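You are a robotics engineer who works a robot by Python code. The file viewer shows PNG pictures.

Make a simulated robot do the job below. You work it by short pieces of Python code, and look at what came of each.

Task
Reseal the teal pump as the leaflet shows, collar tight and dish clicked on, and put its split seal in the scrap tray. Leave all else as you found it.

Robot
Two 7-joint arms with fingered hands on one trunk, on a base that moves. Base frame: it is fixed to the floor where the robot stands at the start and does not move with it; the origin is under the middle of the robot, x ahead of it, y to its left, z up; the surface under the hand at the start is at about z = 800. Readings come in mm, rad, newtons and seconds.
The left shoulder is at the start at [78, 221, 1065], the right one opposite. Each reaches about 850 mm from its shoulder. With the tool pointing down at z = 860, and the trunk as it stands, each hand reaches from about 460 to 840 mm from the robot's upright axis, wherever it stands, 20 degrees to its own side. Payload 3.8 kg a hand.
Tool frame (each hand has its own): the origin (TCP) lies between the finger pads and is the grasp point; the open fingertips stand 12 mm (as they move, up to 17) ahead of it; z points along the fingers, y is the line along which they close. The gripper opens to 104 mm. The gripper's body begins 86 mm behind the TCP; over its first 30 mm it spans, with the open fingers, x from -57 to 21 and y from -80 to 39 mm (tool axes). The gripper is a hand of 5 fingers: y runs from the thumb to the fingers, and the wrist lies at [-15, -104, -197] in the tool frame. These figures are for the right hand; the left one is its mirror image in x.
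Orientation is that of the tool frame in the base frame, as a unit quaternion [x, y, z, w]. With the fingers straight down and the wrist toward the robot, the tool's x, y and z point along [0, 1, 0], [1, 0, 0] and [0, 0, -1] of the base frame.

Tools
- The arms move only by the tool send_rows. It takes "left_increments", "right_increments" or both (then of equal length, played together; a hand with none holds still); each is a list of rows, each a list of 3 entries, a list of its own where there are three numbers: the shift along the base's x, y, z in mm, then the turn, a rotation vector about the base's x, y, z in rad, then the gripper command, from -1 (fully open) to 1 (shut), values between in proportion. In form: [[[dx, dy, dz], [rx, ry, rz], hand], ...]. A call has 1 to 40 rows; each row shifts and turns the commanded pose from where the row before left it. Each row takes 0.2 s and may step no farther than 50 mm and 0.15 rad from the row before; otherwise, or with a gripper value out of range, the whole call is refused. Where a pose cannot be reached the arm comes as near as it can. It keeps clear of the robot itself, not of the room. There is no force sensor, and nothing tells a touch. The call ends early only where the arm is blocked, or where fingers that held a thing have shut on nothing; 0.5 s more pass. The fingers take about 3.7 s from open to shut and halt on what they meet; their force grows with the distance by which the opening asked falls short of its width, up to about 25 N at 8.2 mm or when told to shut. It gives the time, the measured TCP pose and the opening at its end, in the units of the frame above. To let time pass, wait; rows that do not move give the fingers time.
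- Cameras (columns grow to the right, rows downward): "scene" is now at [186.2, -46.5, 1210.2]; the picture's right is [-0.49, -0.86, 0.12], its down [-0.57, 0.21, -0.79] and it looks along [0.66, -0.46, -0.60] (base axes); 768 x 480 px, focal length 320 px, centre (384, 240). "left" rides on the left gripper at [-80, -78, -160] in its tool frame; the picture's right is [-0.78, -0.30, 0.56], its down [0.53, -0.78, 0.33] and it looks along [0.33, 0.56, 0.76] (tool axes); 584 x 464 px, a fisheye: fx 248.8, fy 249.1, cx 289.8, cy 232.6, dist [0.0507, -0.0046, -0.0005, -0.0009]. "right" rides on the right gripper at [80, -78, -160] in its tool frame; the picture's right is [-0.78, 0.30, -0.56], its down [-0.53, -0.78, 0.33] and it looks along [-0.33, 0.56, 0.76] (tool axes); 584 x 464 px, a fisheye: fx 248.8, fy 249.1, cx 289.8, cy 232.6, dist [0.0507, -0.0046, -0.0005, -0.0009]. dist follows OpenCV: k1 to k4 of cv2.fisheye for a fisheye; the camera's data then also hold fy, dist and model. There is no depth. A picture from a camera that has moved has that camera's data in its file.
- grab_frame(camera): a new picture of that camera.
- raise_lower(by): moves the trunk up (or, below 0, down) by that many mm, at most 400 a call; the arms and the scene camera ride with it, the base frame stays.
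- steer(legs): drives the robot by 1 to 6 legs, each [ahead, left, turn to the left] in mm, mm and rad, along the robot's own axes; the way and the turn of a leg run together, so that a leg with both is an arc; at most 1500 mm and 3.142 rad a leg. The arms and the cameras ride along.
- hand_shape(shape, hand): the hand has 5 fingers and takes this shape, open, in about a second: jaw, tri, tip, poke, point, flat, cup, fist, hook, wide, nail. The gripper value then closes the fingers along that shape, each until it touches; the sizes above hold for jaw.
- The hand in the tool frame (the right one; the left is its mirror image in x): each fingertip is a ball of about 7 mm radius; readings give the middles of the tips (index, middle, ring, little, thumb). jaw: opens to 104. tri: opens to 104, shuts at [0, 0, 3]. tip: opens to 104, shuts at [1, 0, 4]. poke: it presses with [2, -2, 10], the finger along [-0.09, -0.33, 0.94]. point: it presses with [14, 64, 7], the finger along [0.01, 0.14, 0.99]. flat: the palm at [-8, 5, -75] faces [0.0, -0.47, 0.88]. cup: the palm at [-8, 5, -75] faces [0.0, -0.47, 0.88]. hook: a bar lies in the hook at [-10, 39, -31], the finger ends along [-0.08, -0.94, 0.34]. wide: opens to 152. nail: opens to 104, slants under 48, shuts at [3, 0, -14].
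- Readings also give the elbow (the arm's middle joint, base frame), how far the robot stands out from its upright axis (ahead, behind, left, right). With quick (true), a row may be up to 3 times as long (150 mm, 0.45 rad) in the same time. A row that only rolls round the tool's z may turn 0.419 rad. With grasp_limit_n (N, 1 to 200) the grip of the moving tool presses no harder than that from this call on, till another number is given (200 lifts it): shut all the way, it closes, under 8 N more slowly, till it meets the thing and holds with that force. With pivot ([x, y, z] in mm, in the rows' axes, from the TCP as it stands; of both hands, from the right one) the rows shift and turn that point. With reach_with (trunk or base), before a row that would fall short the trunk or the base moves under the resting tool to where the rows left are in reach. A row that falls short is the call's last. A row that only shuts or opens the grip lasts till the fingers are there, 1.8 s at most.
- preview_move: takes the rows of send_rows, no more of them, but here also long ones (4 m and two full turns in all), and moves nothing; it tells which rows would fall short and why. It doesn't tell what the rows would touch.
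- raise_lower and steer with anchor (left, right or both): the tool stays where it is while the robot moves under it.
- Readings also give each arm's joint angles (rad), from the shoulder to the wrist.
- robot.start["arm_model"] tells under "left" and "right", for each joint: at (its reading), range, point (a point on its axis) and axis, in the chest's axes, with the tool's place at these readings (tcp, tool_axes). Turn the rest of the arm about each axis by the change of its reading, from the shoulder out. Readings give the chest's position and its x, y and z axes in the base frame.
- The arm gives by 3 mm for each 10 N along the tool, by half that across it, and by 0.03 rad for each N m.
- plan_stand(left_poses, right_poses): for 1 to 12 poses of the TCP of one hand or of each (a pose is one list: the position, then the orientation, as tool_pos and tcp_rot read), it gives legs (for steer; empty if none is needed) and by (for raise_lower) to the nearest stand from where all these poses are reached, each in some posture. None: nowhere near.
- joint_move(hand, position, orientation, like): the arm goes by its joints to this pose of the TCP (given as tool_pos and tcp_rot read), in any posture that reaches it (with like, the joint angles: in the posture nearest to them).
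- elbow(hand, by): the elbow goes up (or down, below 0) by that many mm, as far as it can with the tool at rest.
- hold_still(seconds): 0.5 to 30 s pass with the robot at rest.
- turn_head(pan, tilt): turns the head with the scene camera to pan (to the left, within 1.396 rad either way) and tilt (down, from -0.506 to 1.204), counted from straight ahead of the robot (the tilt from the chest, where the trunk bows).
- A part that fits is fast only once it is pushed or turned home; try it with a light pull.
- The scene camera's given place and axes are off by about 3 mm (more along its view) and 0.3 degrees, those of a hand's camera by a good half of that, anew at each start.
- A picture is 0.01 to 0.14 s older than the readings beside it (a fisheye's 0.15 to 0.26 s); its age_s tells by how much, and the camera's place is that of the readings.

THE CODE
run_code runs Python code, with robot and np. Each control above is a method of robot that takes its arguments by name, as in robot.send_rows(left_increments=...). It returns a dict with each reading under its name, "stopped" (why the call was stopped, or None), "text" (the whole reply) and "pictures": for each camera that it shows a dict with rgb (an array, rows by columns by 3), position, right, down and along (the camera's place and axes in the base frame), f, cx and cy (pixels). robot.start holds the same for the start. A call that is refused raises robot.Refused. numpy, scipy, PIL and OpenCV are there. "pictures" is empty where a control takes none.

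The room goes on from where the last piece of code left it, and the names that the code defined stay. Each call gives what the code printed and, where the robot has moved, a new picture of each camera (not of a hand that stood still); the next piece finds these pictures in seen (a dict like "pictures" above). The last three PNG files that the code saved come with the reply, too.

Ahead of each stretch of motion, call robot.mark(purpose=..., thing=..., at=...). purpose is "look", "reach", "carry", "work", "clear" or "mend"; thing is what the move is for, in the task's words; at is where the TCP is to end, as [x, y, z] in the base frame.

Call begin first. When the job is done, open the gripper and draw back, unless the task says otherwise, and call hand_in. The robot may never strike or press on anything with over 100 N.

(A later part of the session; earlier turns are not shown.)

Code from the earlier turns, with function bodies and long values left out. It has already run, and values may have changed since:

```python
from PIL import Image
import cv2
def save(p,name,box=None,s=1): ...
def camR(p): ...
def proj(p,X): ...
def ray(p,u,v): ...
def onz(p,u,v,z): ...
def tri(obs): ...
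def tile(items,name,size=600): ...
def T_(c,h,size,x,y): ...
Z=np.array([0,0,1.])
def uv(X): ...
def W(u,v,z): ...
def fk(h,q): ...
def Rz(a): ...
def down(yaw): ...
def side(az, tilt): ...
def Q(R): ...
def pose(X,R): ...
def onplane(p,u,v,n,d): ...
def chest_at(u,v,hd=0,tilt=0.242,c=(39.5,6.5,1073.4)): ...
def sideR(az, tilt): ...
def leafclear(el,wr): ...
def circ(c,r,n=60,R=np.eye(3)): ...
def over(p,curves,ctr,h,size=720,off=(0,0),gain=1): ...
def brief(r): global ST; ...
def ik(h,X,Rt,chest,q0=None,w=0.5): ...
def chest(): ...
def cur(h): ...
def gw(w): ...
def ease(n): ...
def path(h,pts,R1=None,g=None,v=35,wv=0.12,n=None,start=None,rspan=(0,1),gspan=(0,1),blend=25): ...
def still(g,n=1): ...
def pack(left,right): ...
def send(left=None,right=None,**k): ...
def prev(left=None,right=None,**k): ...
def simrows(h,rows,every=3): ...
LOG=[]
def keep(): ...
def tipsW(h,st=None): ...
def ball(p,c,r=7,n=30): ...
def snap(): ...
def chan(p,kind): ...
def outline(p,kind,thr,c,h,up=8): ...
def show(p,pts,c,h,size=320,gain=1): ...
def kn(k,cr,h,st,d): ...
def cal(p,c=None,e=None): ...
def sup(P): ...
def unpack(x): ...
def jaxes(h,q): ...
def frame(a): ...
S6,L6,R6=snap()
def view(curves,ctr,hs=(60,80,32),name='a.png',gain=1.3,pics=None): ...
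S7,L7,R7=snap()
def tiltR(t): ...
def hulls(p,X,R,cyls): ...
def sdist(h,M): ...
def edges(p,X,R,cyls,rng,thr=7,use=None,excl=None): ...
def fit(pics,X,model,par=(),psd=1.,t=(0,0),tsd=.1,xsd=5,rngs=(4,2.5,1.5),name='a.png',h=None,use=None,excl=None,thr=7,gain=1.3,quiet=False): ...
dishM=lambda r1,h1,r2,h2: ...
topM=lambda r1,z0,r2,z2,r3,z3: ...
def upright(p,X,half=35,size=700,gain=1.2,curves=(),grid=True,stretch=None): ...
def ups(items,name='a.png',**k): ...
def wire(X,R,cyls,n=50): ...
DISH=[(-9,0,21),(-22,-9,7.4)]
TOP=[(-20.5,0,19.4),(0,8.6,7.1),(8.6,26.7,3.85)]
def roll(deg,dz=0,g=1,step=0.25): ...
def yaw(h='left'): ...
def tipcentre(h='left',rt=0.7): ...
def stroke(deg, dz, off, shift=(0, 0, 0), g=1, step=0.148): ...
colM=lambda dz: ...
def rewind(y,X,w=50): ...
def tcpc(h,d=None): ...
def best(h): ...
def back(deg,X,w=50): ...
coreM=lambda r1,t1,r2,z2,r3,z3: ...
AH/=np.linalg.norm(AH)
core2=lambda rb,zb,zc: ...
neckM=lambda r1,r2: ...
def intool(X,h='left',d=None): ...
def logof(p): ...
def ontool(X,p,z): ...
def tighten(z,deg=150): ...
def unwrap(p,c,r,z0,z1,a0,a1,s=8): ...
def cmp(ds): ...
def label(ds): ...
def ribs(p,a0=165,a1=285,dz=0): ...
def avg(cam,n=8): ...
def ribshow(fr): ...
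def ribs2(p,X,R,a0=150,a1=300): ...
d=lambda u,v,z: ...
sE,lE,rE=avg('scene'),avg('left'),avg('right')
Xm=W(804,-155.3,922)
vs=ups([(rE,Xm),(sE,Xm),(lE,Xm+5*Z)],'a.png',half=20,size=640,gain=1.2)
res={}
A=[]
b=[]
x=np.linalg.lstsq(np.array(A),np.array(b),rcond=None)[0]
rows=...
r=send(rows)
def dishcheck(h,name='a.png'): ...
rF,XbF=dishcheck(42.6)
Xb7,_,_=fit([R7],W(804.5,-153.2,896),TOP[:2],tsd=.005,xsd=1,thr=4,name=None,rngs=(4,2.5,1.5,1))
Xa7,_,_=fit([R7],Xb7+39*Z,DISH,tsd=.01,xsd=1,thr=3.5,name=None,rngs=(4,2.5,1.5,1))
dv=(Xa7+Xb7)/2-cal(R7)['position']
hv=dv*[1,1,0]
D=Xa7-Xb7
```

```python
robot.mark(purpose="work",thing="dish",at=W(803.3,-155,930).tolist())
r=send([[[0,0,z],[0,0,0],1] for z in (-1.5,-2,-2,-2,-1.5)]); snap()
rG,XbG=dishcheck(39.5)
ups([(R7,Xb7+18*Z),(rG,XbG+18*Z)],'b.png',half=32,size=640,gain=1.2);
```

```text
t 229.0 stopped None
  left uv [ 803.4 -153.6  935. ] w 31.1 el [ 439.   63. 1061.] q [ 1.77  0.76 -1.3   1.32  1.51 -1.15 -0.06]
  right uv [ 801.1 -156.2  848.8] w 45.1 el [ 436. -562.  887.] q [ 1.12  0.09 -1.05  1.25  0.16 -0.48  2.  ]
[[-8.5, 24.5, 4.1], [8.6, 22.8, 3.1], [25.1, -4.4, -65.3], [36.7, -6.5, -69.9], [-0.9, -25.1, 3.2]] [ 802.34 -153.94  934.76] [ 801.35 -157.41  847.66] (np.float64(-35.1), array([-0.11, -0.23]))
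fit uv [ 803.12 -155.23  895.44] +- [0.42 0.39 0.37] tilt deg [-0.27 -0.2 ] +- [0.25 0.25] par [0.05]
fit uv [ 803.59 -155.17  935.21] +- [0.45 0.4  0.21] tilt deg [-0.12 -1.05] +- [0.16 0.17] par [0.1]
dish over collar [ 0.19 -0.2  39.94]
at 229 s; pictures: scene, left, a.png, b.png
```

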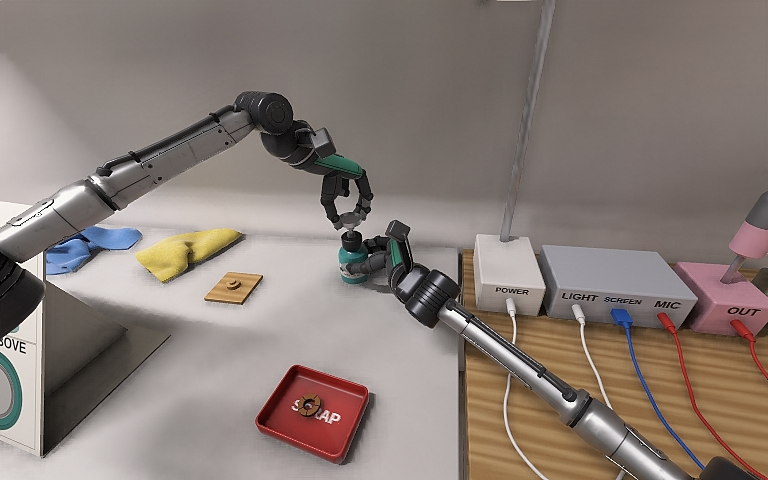

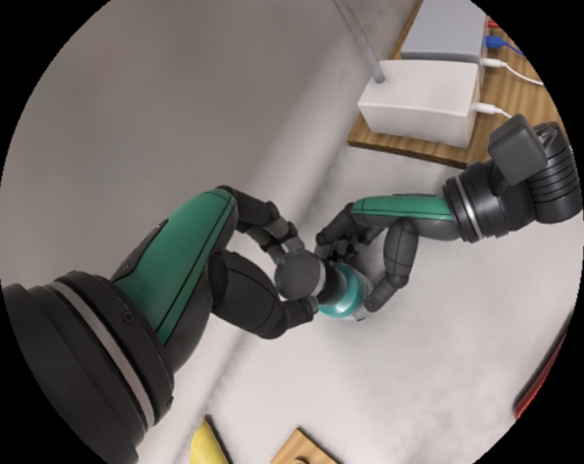

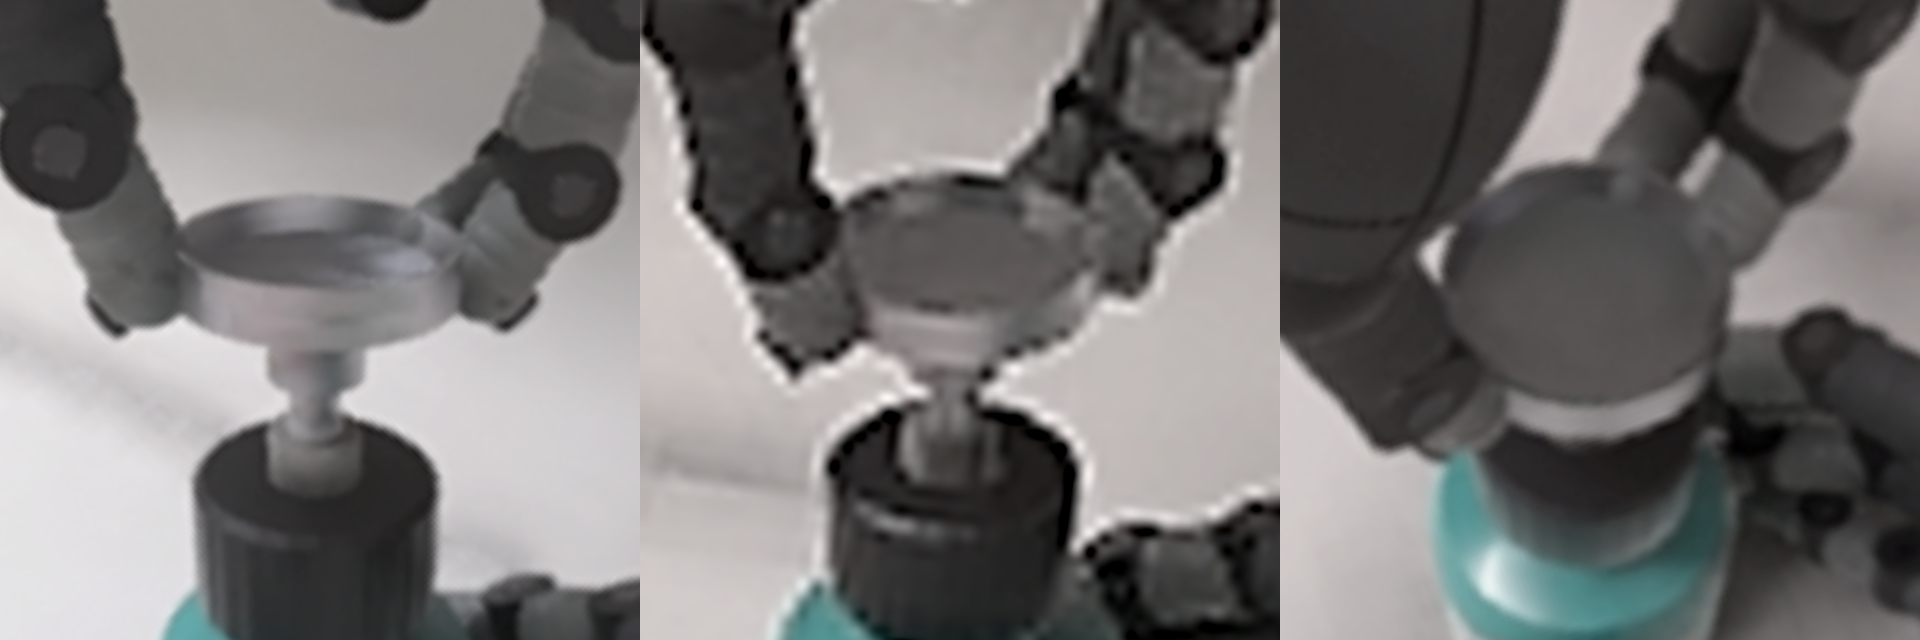

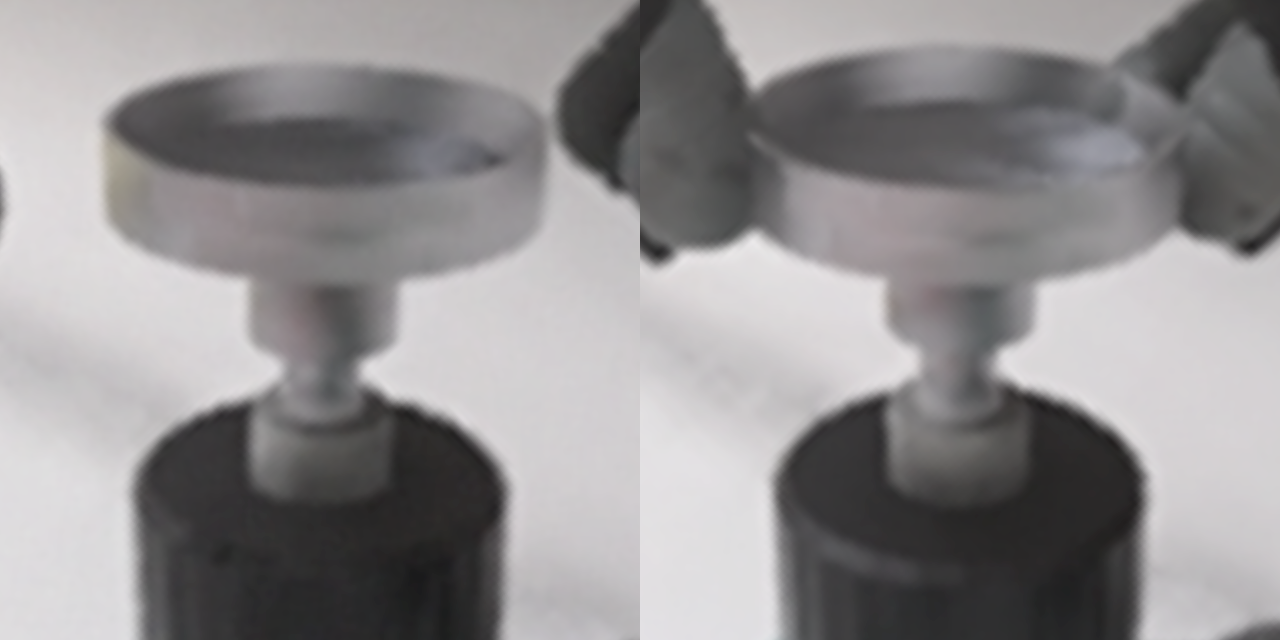

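```python
r=send([[[0,0,z],[0,0,0],1] for z in (-1,-1,-1)]); snap()
rH,XbH=dishcheck(39.3)
ups([(R7,Xb7+18*Z),(rG,XbG+18*Z),(rH,XbH+18*Z)],'b.png',half=32,size=640,gain=1.2);
```

```text
t 230.0 stopped None
  left uv [ 803.6 -153.6  933.9] w 31.2 el [ 443.   64. 1062.] q [ 1.76  0.76 -1.3   1.32  1.51 -1.15 -0.06]
  right uv [ 801.1 -156.1  848.5] w 45.1 el [ 436. -562.  887.] q [ 1.12  0.09 -1.06  1.25  0.17 -0.48  2.  ]
[[-8.5, 24.5, 4.1], [8.6, 22.8, 3.1], [25.1, -4.4, -65.3], [36.7, -6.5, -69.9], [-0.9, -25.1, 3.2]] [ 803.4  -153.73  933.83] [ 801.28 -157.32  847.43] (np.float64(-35.1), array([-0.18, -0.14]))
fit uv [ 803.03 -155.03  895.38] +- [0.42 0.39 0.37] tilt deg [-0.29 -0.28] +- [0.24 0.25] par [0.05]
fit uv [ 803.45 -155.09  934.91] +- [0.45 0.41 0.22] tilt deg [ 0.1  -0.82] +- [0.16 0.17] par [0.03]
dish over collar [ 0.23 -0.25 39.64]
at 230 s; pictures: scene, a.png, b.png
```

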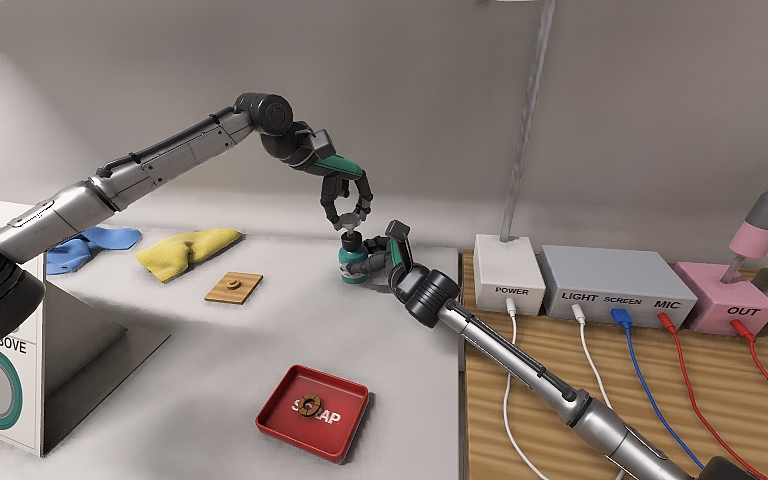

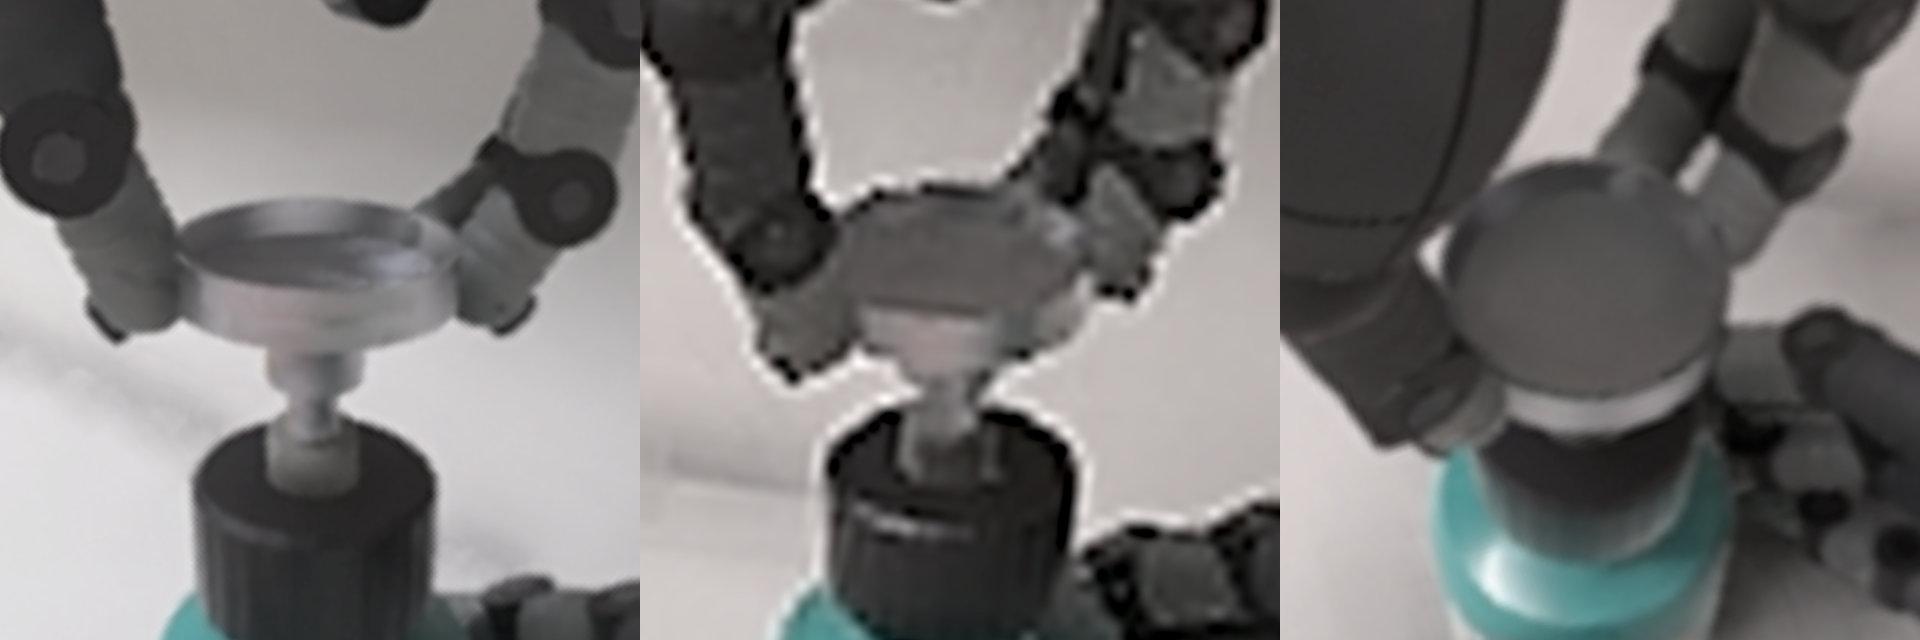

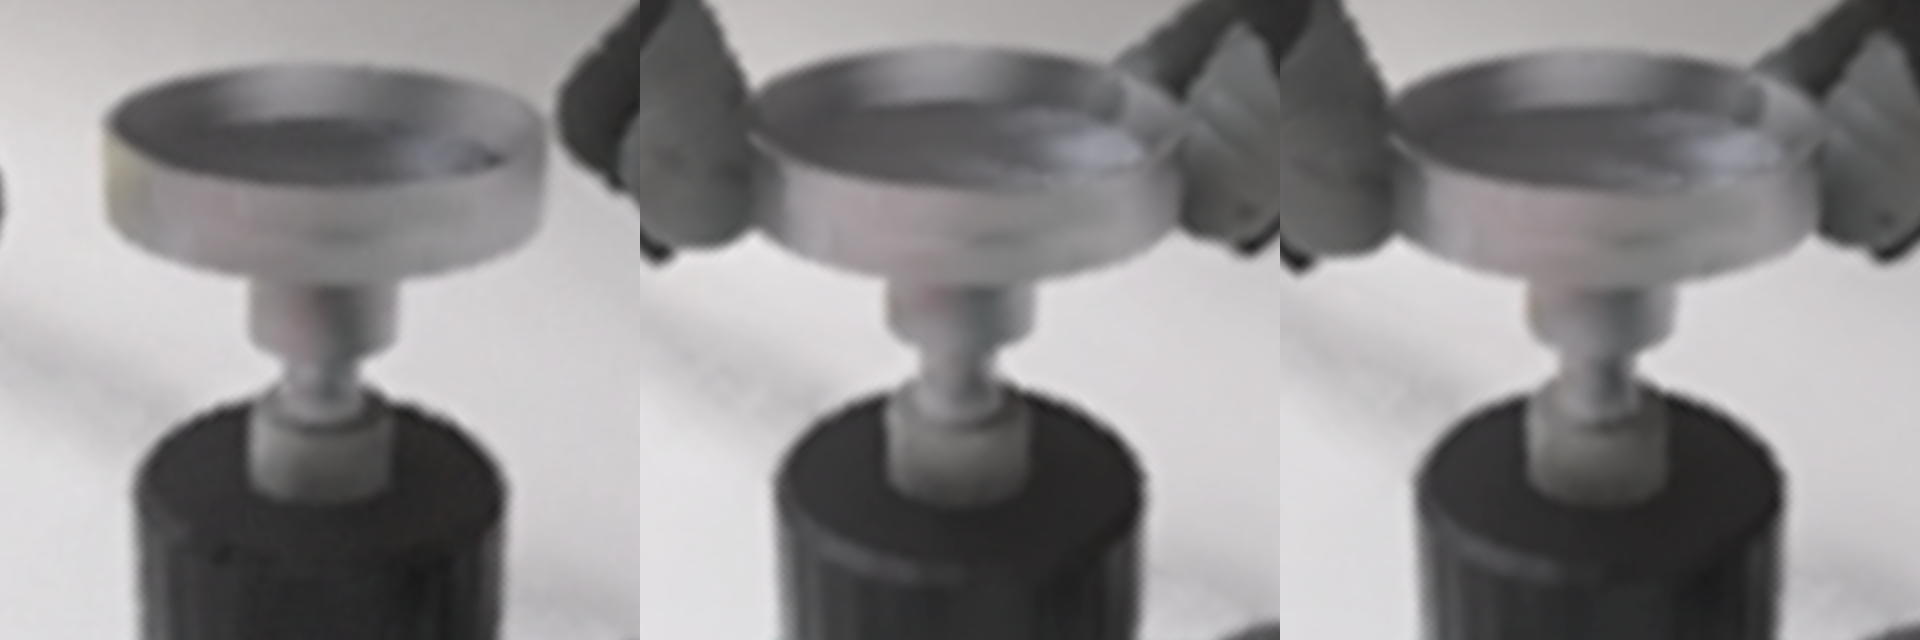

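```python
rH=avg('right',16)
print(uv(cal(R7)['position']),uv(cal(R6)['position']),uv(cal(rH)['position']))
Xb6,_,_=fit([R6],W(804.5,-153.2,896),TOP[:2],tsd=.005,xsd=2,thr=4,name=None,rngs=(4,2.5,1.5,1))
Xa6,_,_=fit([R6],Xb6+39*Z,DISH,tsd=.01,xsd=1,thr=3.5,name=None,rngs=(4,2.5,1.5,1))
dv=(Xa6+Xb6)/2-cal(R6)['position']; hv=dv*[1,1,0]; D=Xa6-Xb6; print('orig6',uv(D-dv*(D@hv)/(dv@hv)))
ups([(R6,Xb6+13*Z),(R7,Xb7+13*Z),(rG,XbG+13*Z),(rH,XbH+13*Z)],'b.png',half=16,size=480,gain=1.0);
ups([(R6,Xb6+18*Z),(R7,Xb7+18*Z),(rH,XbH+18*Z)],'a.png',half=40,size=640,gain=1.2);
```

```text
[ 695.41 -256.97  978.97] [ 695.38 -257.19  978.77] [ 695.53 -254.69  978.97]
fit uv [ 804.23 -153.29  895.96] +- [0.52 0.5  0.45] tilt deg [-0.47 -0.23] +- [0.23 0.23] par [0.04]
fit uv [ 804.09 -153.31  934.95] +- [0.39 0.37 0.19] tilt deg [0.5  0.74] +- [0.15 0.15] par [0.02]
orig6 [-0.06  0.06 38.95]
at 230 s; pictures: b.png, a.png
```

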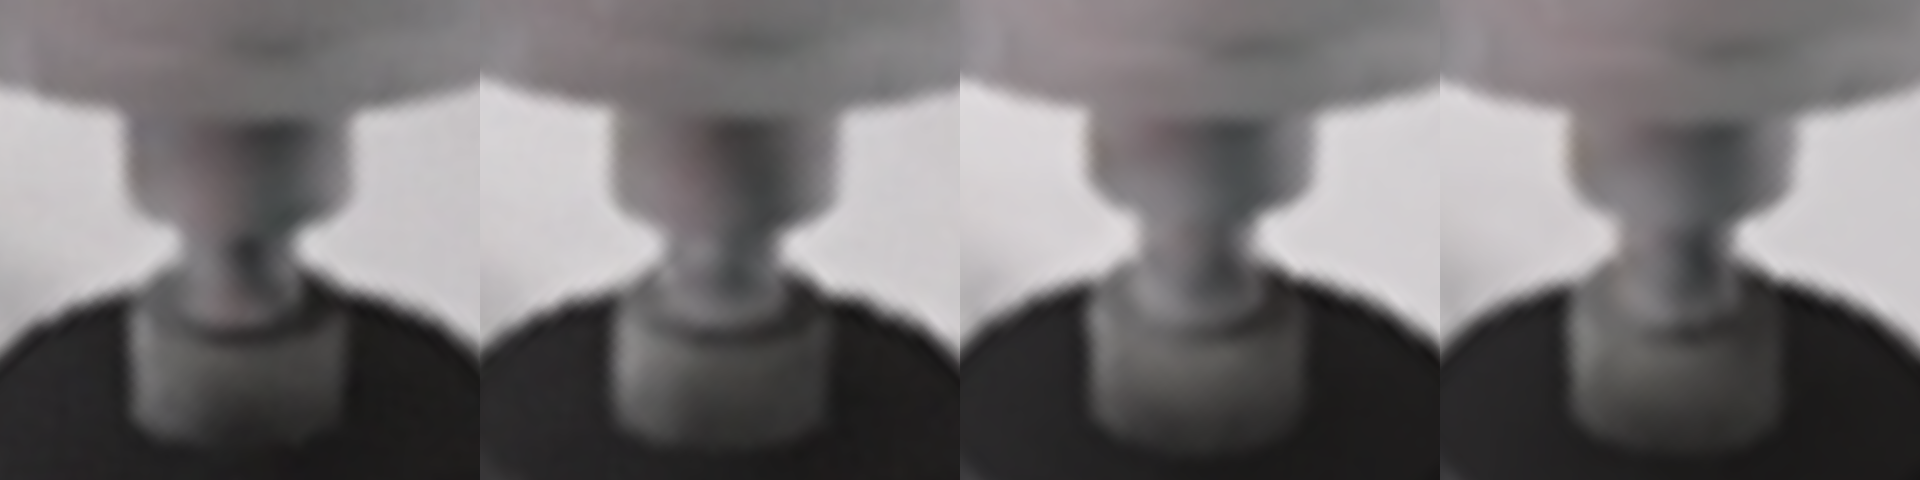

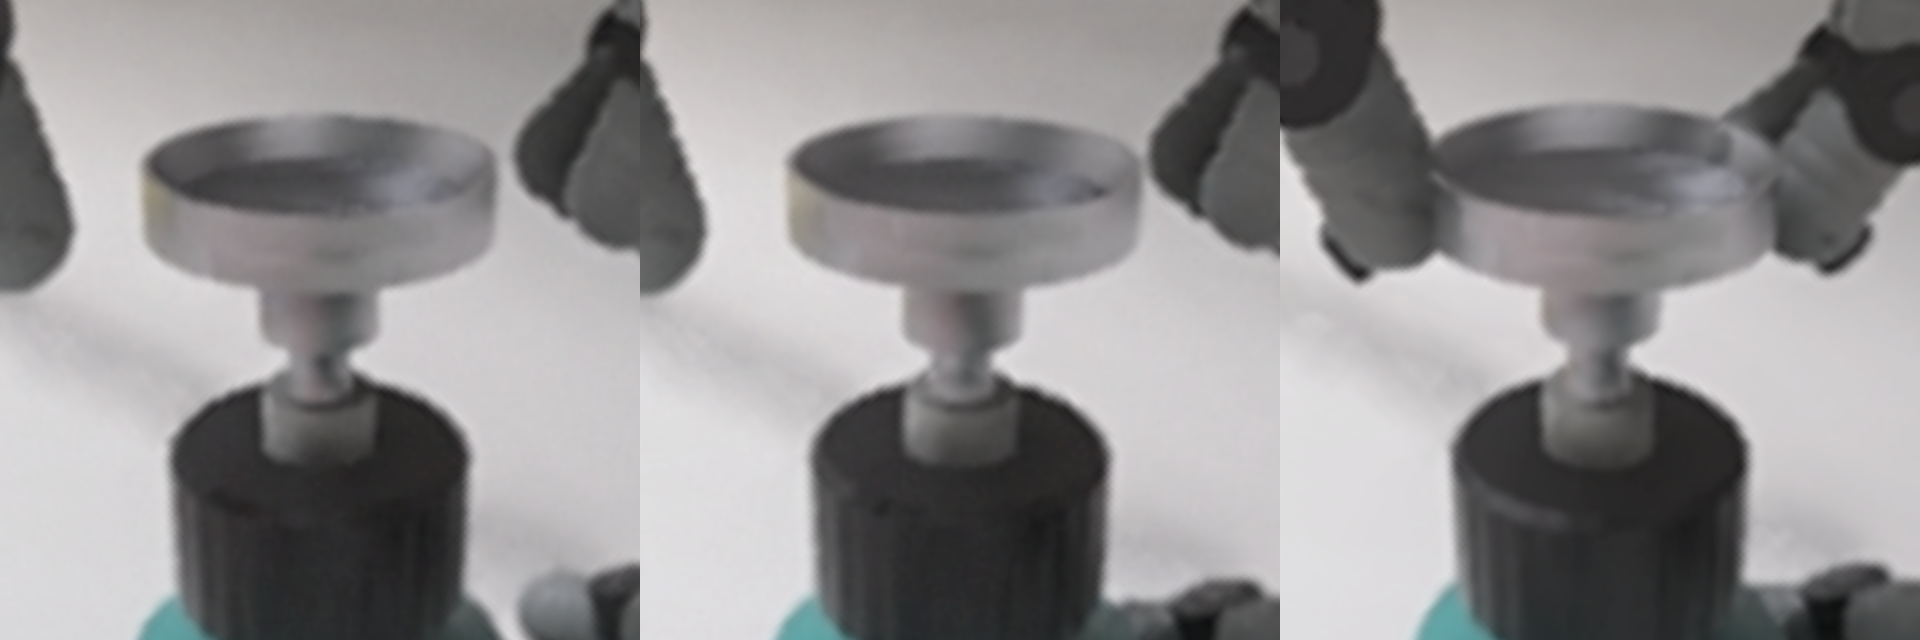

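```python
r=send([[[0,0,z],[0,0,0],1] for z in (-1.2,-1.3)]); snap()
rI,XbI=dishcheck(39.3)
robot.mark(purpose="work",thing="dish",at=W(803.3,-155,936.7).tolist())
r=send([[[0,0,z],[0,0,0],1] for z in (2,3.5,3.5,2,1,0.5)]); snap()
rJ,XbJ=dishcheck(40)
ups([(R7,Xb7+18*Z),(rI,XbI+18*Z),(rJ,XbJ+18*Z)],'b.png',half=32,size=640,gain=1.2);
```

```text
t 230.6 stopped None
  left uv [ 803.2 -153.6  933.5] w 31.2 el [ 438.   62. 1060.] q [ 1.76  0.76 -1.3   1.33  1.51 -1.14 -0.06]
  right uv [ 801.  -156.2  848.6] w 45.1 el [ 436. -562.  887.] q [ 1.12  0.09 -1.06  1.25  0.17 -0.48  2.  ]
[[-8.5, 24.5, 4.1], [8.6, 22.8, 3.1], [25.1, -4.4, -65.3], [36.7, -6.5, -69.9], [-0.7, -24.6, 3.7]] [ 801.82 -154.05  932.22] [ 801.47 -158.58  848.47] (np.float64(-35.2), array([-0.34, -0.12]))
fit uv [ 803.99 -155.48  896.16] +- [0.43 0.4  0.37] tilt deg [-0.27 -0.25] +- [0.24 0.24] par [0.09]
fit uv [ 803.73 -155.53  934.99] +- [0.45 0.41 0.22] tilt deg [-0.29 -0.43] +- [0.16 0.16] par [0.03]
dish over collar [-0.1   0.11 38.73]
t 232.1 stopped None
  left uv [ 802.1 -152.6  934.7] w 30.9 el [ 439.   62. 1061.] q [ 1.77  0.76 -1.3   1.32  1.51 -1.16 -0.06]
  right uv [ 801.1 -156.1  849.3] w 44.9 el [ 436. -562.  887.] q [ 1.12  0.09 -1.05  1.26  0.16 -0.48  2.  ]
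[[-8.5, 24.5, 4.1], [8.6, 22.8, 3.1], [25.1, -4.4, -65.3], [36.7, -6.5, -69.9], [-0.7, -24.6, 3.7]] [ 802.44 -154.59  934.02] [ 801.6  -156.75  848.66] (np.float64(-35.2), array([ 0.21, -0.27]))
fit uv [ 803.54 -154.32  896.71] +- [0.43 0.4  0.37] tilt deg [-0.3  -0.29] +- [0.24 0.25] par [0.06]
fit uv [ 803.67 -154.13  935.19] +- [0.44 0.41 0.22] tilt deg [-0.5  -0.91] +- [0.16 0.16] par [0.03]
dish over collar [-0.03  0.03 38.58]
at 232 s; pictures: scene, a.png, b.png
```

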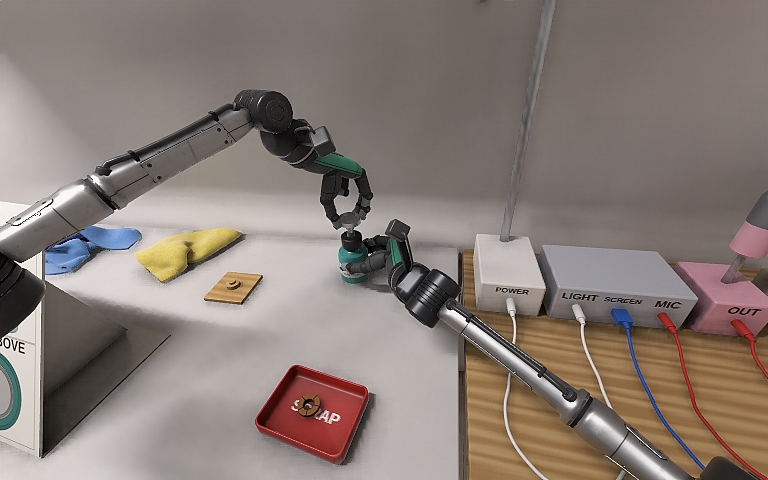

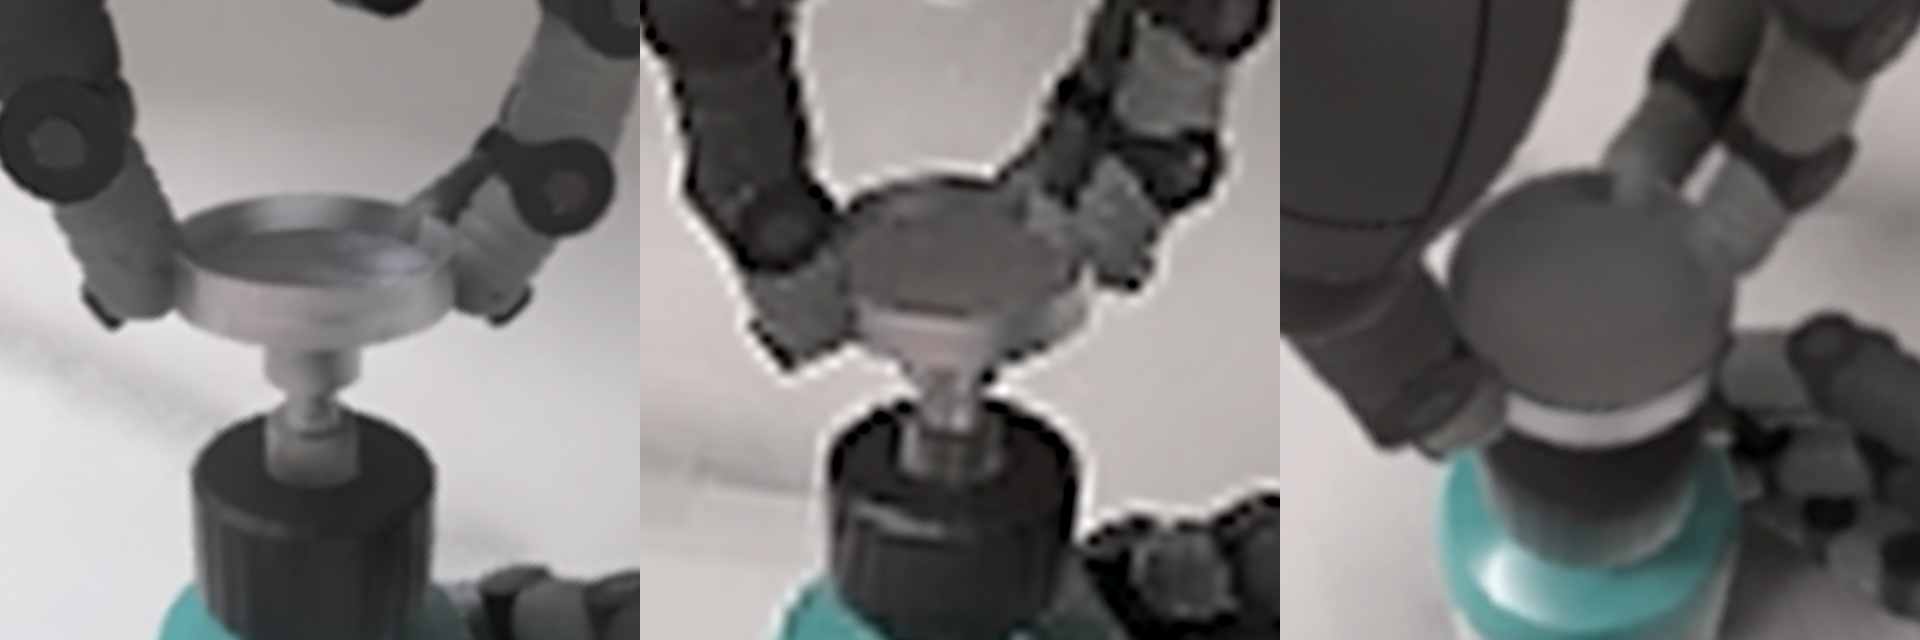

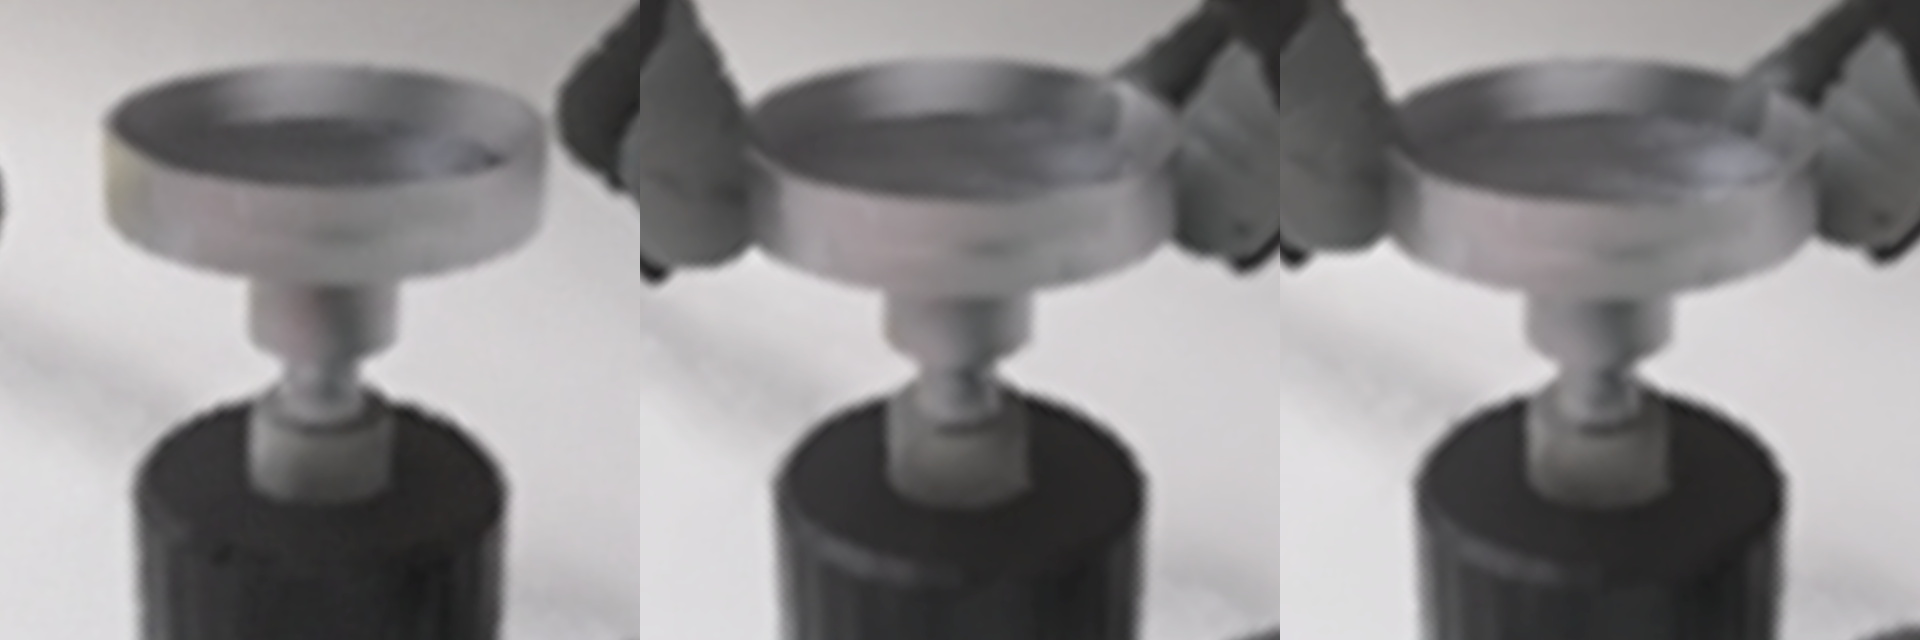

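```python
XL=W(700,-50,1005)
robot.mark(purpose="clear",thing="dish",at=XL.tolist())
r=send([[[0,0,-2],[0,0,0],1],[[0,0,-1.5],[0,0,0],1]]+still(gw(62))); snap(); print(r['left_fingertips'])
rowsL=path('left',[W(803,-154,985),XL],down(-25),v=25,start=(best('left'),cur('left')[1]),rspan=(0.3,1),blend=22)
simrows('left',rowsL)
n=len(rowsL); rowsR=still(1,2)+still(gw(82),n-2)
print(uv(AH),n)
if r['left_opening' if 'left_opening' in r else [k for k in r if k.startswith('left') and ('open' in k or 'width' in k)][0]]>55:
    r=send(rowsL,rowsR); s_,l_,r_=snap(); print(r['right_fingertips'])
    ups([(r_,W(804,-154,880)),(s_,W(804,-154,880)),(l_,W(804,-154,880))],'a.png',half=85,size=640,gain=1.2);
```

```text
t 234.2 stopped None
  left uv [ 802.7 -154.2  934.5] w 61.4 el [ 438.   60. 1061.] q [ 1.77  0.75 -1.3   1.32  1.51 -1.16 -0.06]
  right uv [ 800.6 -156.1  849. ] w 44.9 el [ 436. -562.  887.] q [ 1.11  0.1  -1.05  1.26  0.16 -0.48  2.  ]
[[-8.7, 37.7, 3.8], [8.8, 37.7, 4.9], [24.4, -7.1, -57.3], [35.8, -8.7, -62.8], [0.1, -39.3, 3.4]]
left 0 [ 803. -154.  939.] 0.0 [ 1.77  0.75 -1.29  1.31  1.51 -1.17 -0.06] el [ 441.   62. 1064.] wr [ 727.  -83. 1137.] (136, 120)
left 3 [ 790. -141.  988.] 0.0 [ 1.85  0.78 -1.26  1.33  1.55 -1.26 -0.05] el [ 434.   69. 1081.] wr [ 714.  -70. 1186.] (145, 125)
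left 6 [743. -94. 997.] 0.0 [ 1.85  1.   -1.24  1.57  1.55 -1.29  0.06] el [ 388.  115. 1080.] wr [ 661.  -29. 1195.] (173, 122)
left 9 [ 703.  -53. 1005.] 0.0 [ 1.85  1.18 -1.22  1.73  1.57 -1.31  0.12] el [ 343.  145. 1079.] wr [ 615.    5. 1202.] (211, 132)
left 10 [ 700.  -50. 1005.] 0.0 [ 1.85  1.2  -1.22  1.74  1.57 -1.31  0.13] el [ 340.  147. 1079.] wr [ 612.    8. 1203.] (214, 133)
[ 0.26  0.97 -0.  ] 11
t 236.7 stopped None
  left uv [ 699.2  -51.3 1004.6] w 61.3 el [ 343.  145. 1080.] q [ 1.84  1.2  -1.21  1.75  1.57 -1.31  0.13]
  right uv [ 802.9 -157.1  848.7] w 81.4 el [ 433. -560.  886.] q [ 1.11  0.1  -1.05  1.26  0.16 -0.48  2.  ]
[[5.9, 48.1, 3.4], [-11.0, 47.5, 4.0], [-28.1, 48.4, -0.5], [-41.8, 48.4, -15.8], [-0.3, -49.3, 3.3]]
at 237 s; pictures: scene, right, left, a.png
```

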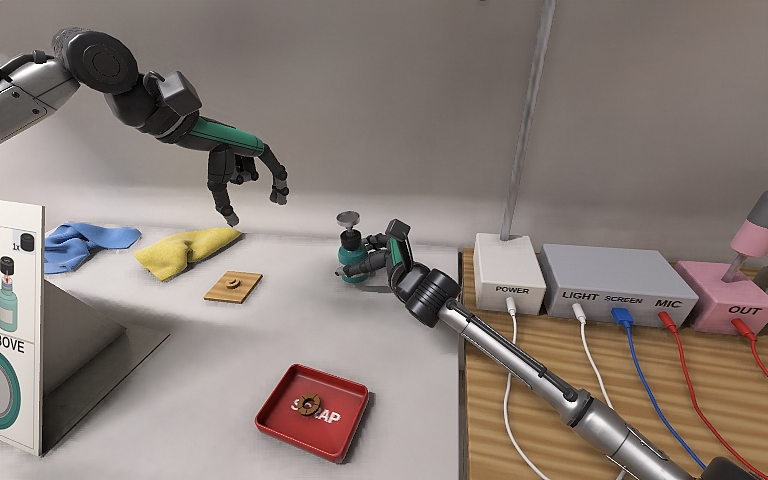

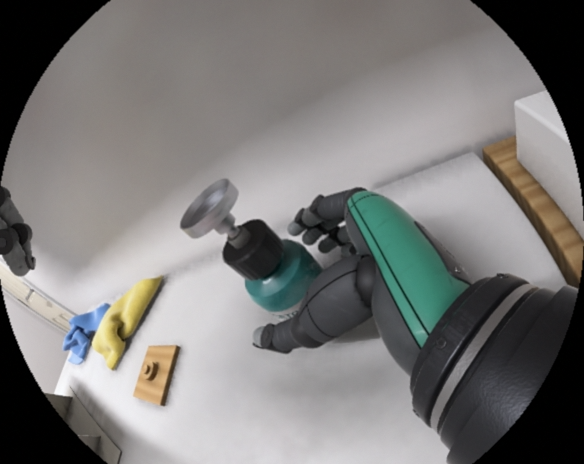

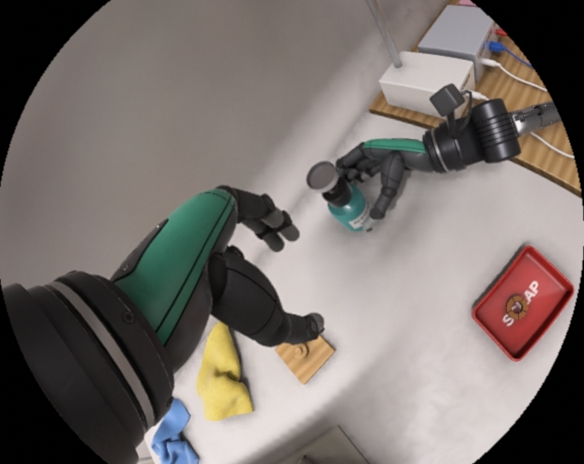

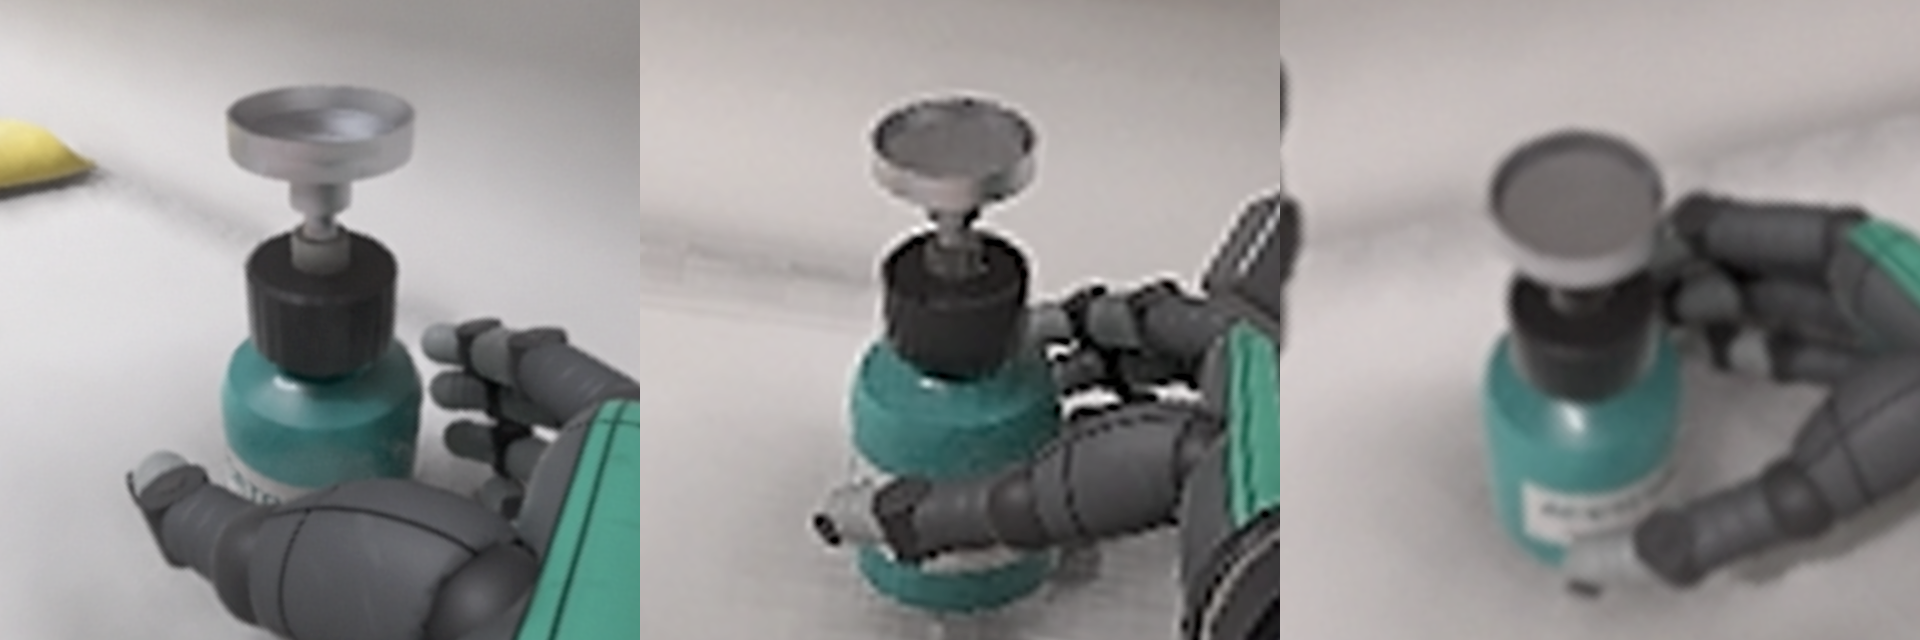

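```python
X0=best('right'); XR=W(730,-250,960)
rowsR=path('right',[X0-65*AH+30*Z,XR],v=24,start=(X0,cur('right')[1]),blend=20)
simrows('right',rowsR,2); print(robot.preview_move(right_increments=rowsR)['text'])
rK=avg('right')
Xb,_,_=fit([rK],W(804,-154,896),TOP[:2],tsd=.005,xsd=1,thr=4,name=None,rngs=(4,2.5,1.5,1))
Xa,_,_=fit([rK],Xb+39*Z,DISH,tsd=.01,xsd=1,thr=3.5,name=None,rngs=(4,2.5,1.5,1))
dv=(Xa+Xb)/2-cal(rK)['position']; hv=dv*[1,1,0]; D=Xa-Xb; print('now',uv(D-dv*(D@hv)/(dv@hv)))
ups([(R7,Xb7),(rK,Xb)],'b.png',half=50,size=800,gain=1.2);
```

```text
right 0 [ 802. -161.  851.] 0.0 [ 1.12  0.1  -1.05  1.27  0.17 -0.49  1.99] el [ 436. -566.  888.] wr [ 652. -318.  905.] (704, 445)
right 2 [ 793. -193.  866.] 0.0 [ 1.11  0.22 -1.05  1.42  0.23 -0.54  1.98] el [ 433. -601.  888.] wr [ 643. -350.  920.] (739, 476)
right 4 [ 777. -225.  892.] 0.0 [ 1.11  0.35 -1.03  1.6   0.3  -0.61  1.98] el [ 427. -637.  893.] wr [ 627. -381.  946.] (776, 507)
right 6 [ 753. -238.  928.] 0.0 [ 1.13  0.43 -1.01  1.76  0.34 -0.72  1.99] el [ 424. -659.  901.] wr [ 602. -395.  982.] (797, 520)
right 8 [ 733. -249.  956.] 0.0 [ 1.14  0.48 -0.98  1.88  0.38 -0.8   2.  ] el [ 422. -674.  908.] wr [ 583. -405. 1011.] (812, 531)
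right 9 [ 730. -250.  960.] 0.0 [ 1.14  0.49 -0.98  1.89  0.38 -0.81  2.  ] el [ 422. -675.  910.] wr [ 580. -406. 1015.] (814, 532)
every row is in reach
right fingertips at the last pose, as now bent (base frame): [[642.0, -508.0, 965.0], [639.0, -513.0, 949.0], [633.0, -521.0, 935.0], [622.0, -536.0, 927.0], [561.0, -455.0, 960.0]]
fit uv [ 805.31 -153.31  896.35] +- [0.43 0.4  0.37] tilt deg [-0.36 -0.17] +- [0.23 0.23] par [-0.08]
fit uv [ 805.73 -152.47  934.93] +- [0.39 0.36 0.19] tilt deg [0.28 0.69] +- [0.15 0.16] par [-0.09]
now [-0.22  0.23 38.96]
at 237 s; pictures: scene, b.png
```

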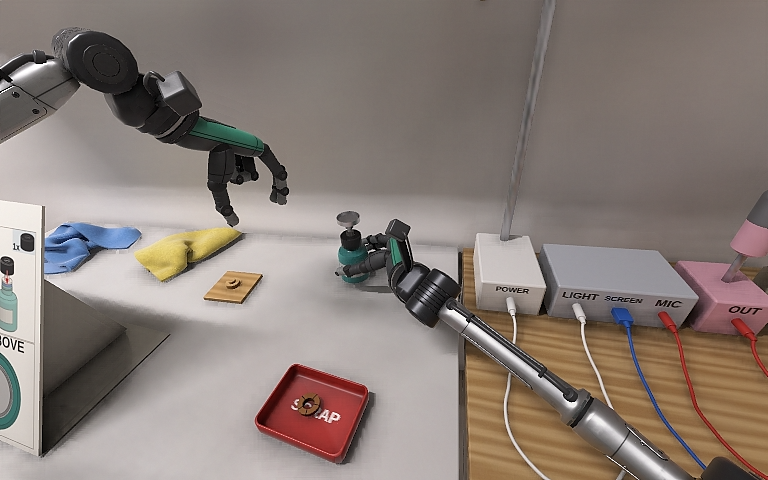

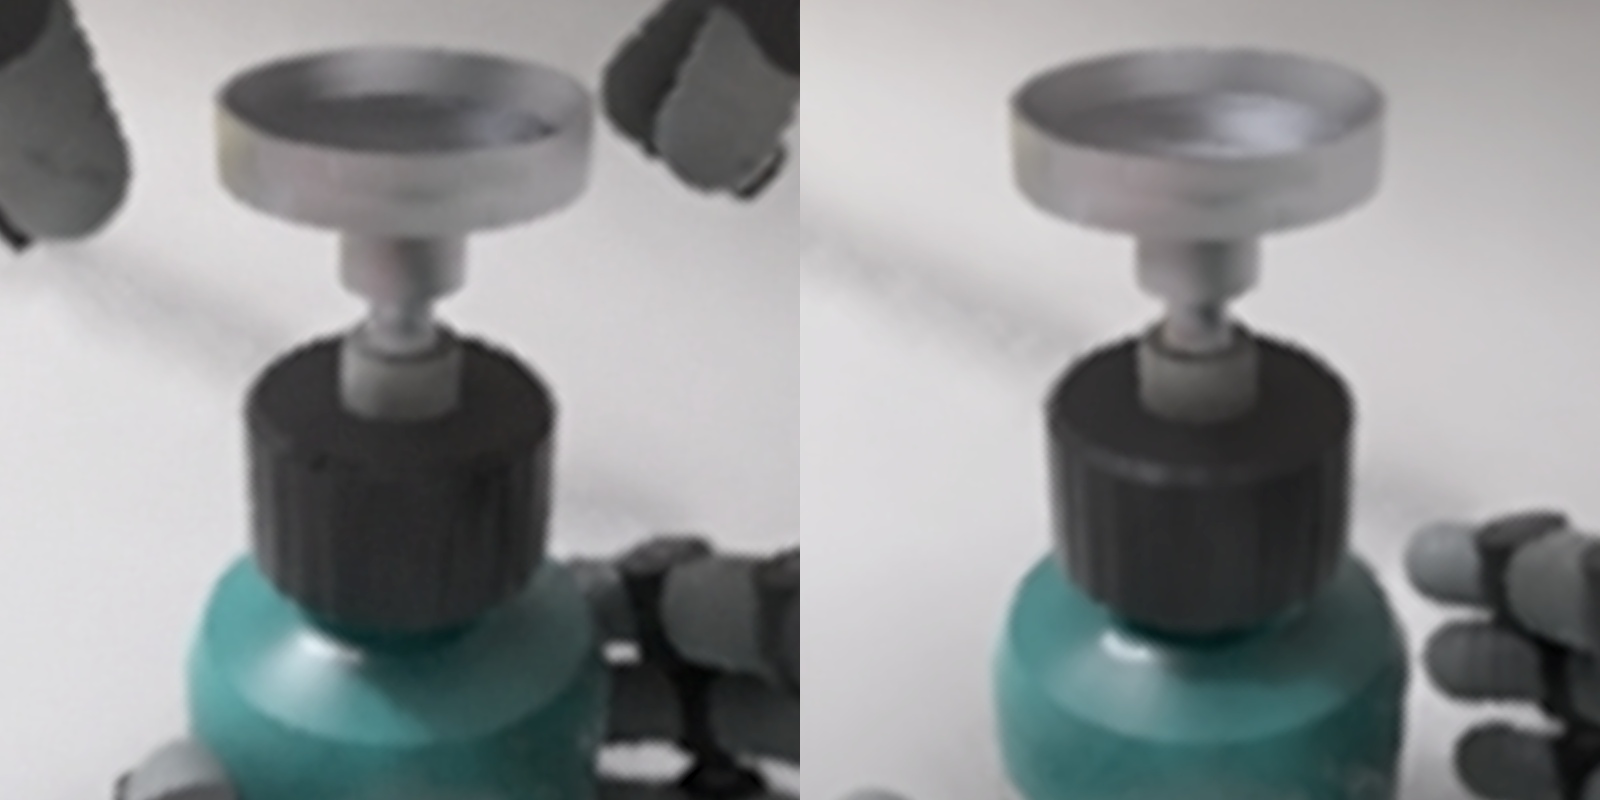

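```python
k=[k for k in ST if k.startswith('right') and 'elbow' in k][0]
last=None
for i,dd in enumerate(LOG):
    e=uv(np.array(dd['st'][k])).round()
    if last is None or np.linalg.norm(e-last)>15: print(i,e,uv(tcpc('right',dd)[0]).round()); last=e
p=dict(robot.start['pictures']['scene']); im=p['rgb'].copy()
for P in [W(436,-566,888),W(427,-637,893),W(422,-675,910),W(422,-675,800)]:
    x,y=proj(p,np.array([P]))[0]; cv2.circle(im,(int(x),int(y)),3,(255,0,0),-1)
Image.fromarray(cv2.resize(im,None,fx=2,fy=2,interpolation=cv2.INTER_CUBIC)).save('a.png')
```

```text
0 [ 405. -701.  912.] [ 724. -329.  968.]
1 [ 427. -614.  891.] [ 790. -207.  866.]
2 [ 435. -565.  887.] [ 802. -158.  849.]
28 [ 450. -614.  919.] [ 794. -196.  930.]
29 [ 454. -569.  914.] [ 801. -155.  915.]
31 [ 462. -574.  935.] [ 801. -157.  956.]
33 [ 471. -572.  947.] [ 802. -157.  984.]
34 [ 478. -573.  962.] [ 804. -158. 1011.]
35 [ 436. -647.  918.] [ 783. -239.  939.]
50 [ 477. -570.  959.] [ 803. -158. 1011.]
51 [ 460. -571.  935.] [ 800. -158.  956.]
53 [ 452. -571.  912.] [ 801. -157.  913.]
55 [ 432. -560.  886.] [ 800. -157.  848.]
at 237 s; pictures: a.png
```

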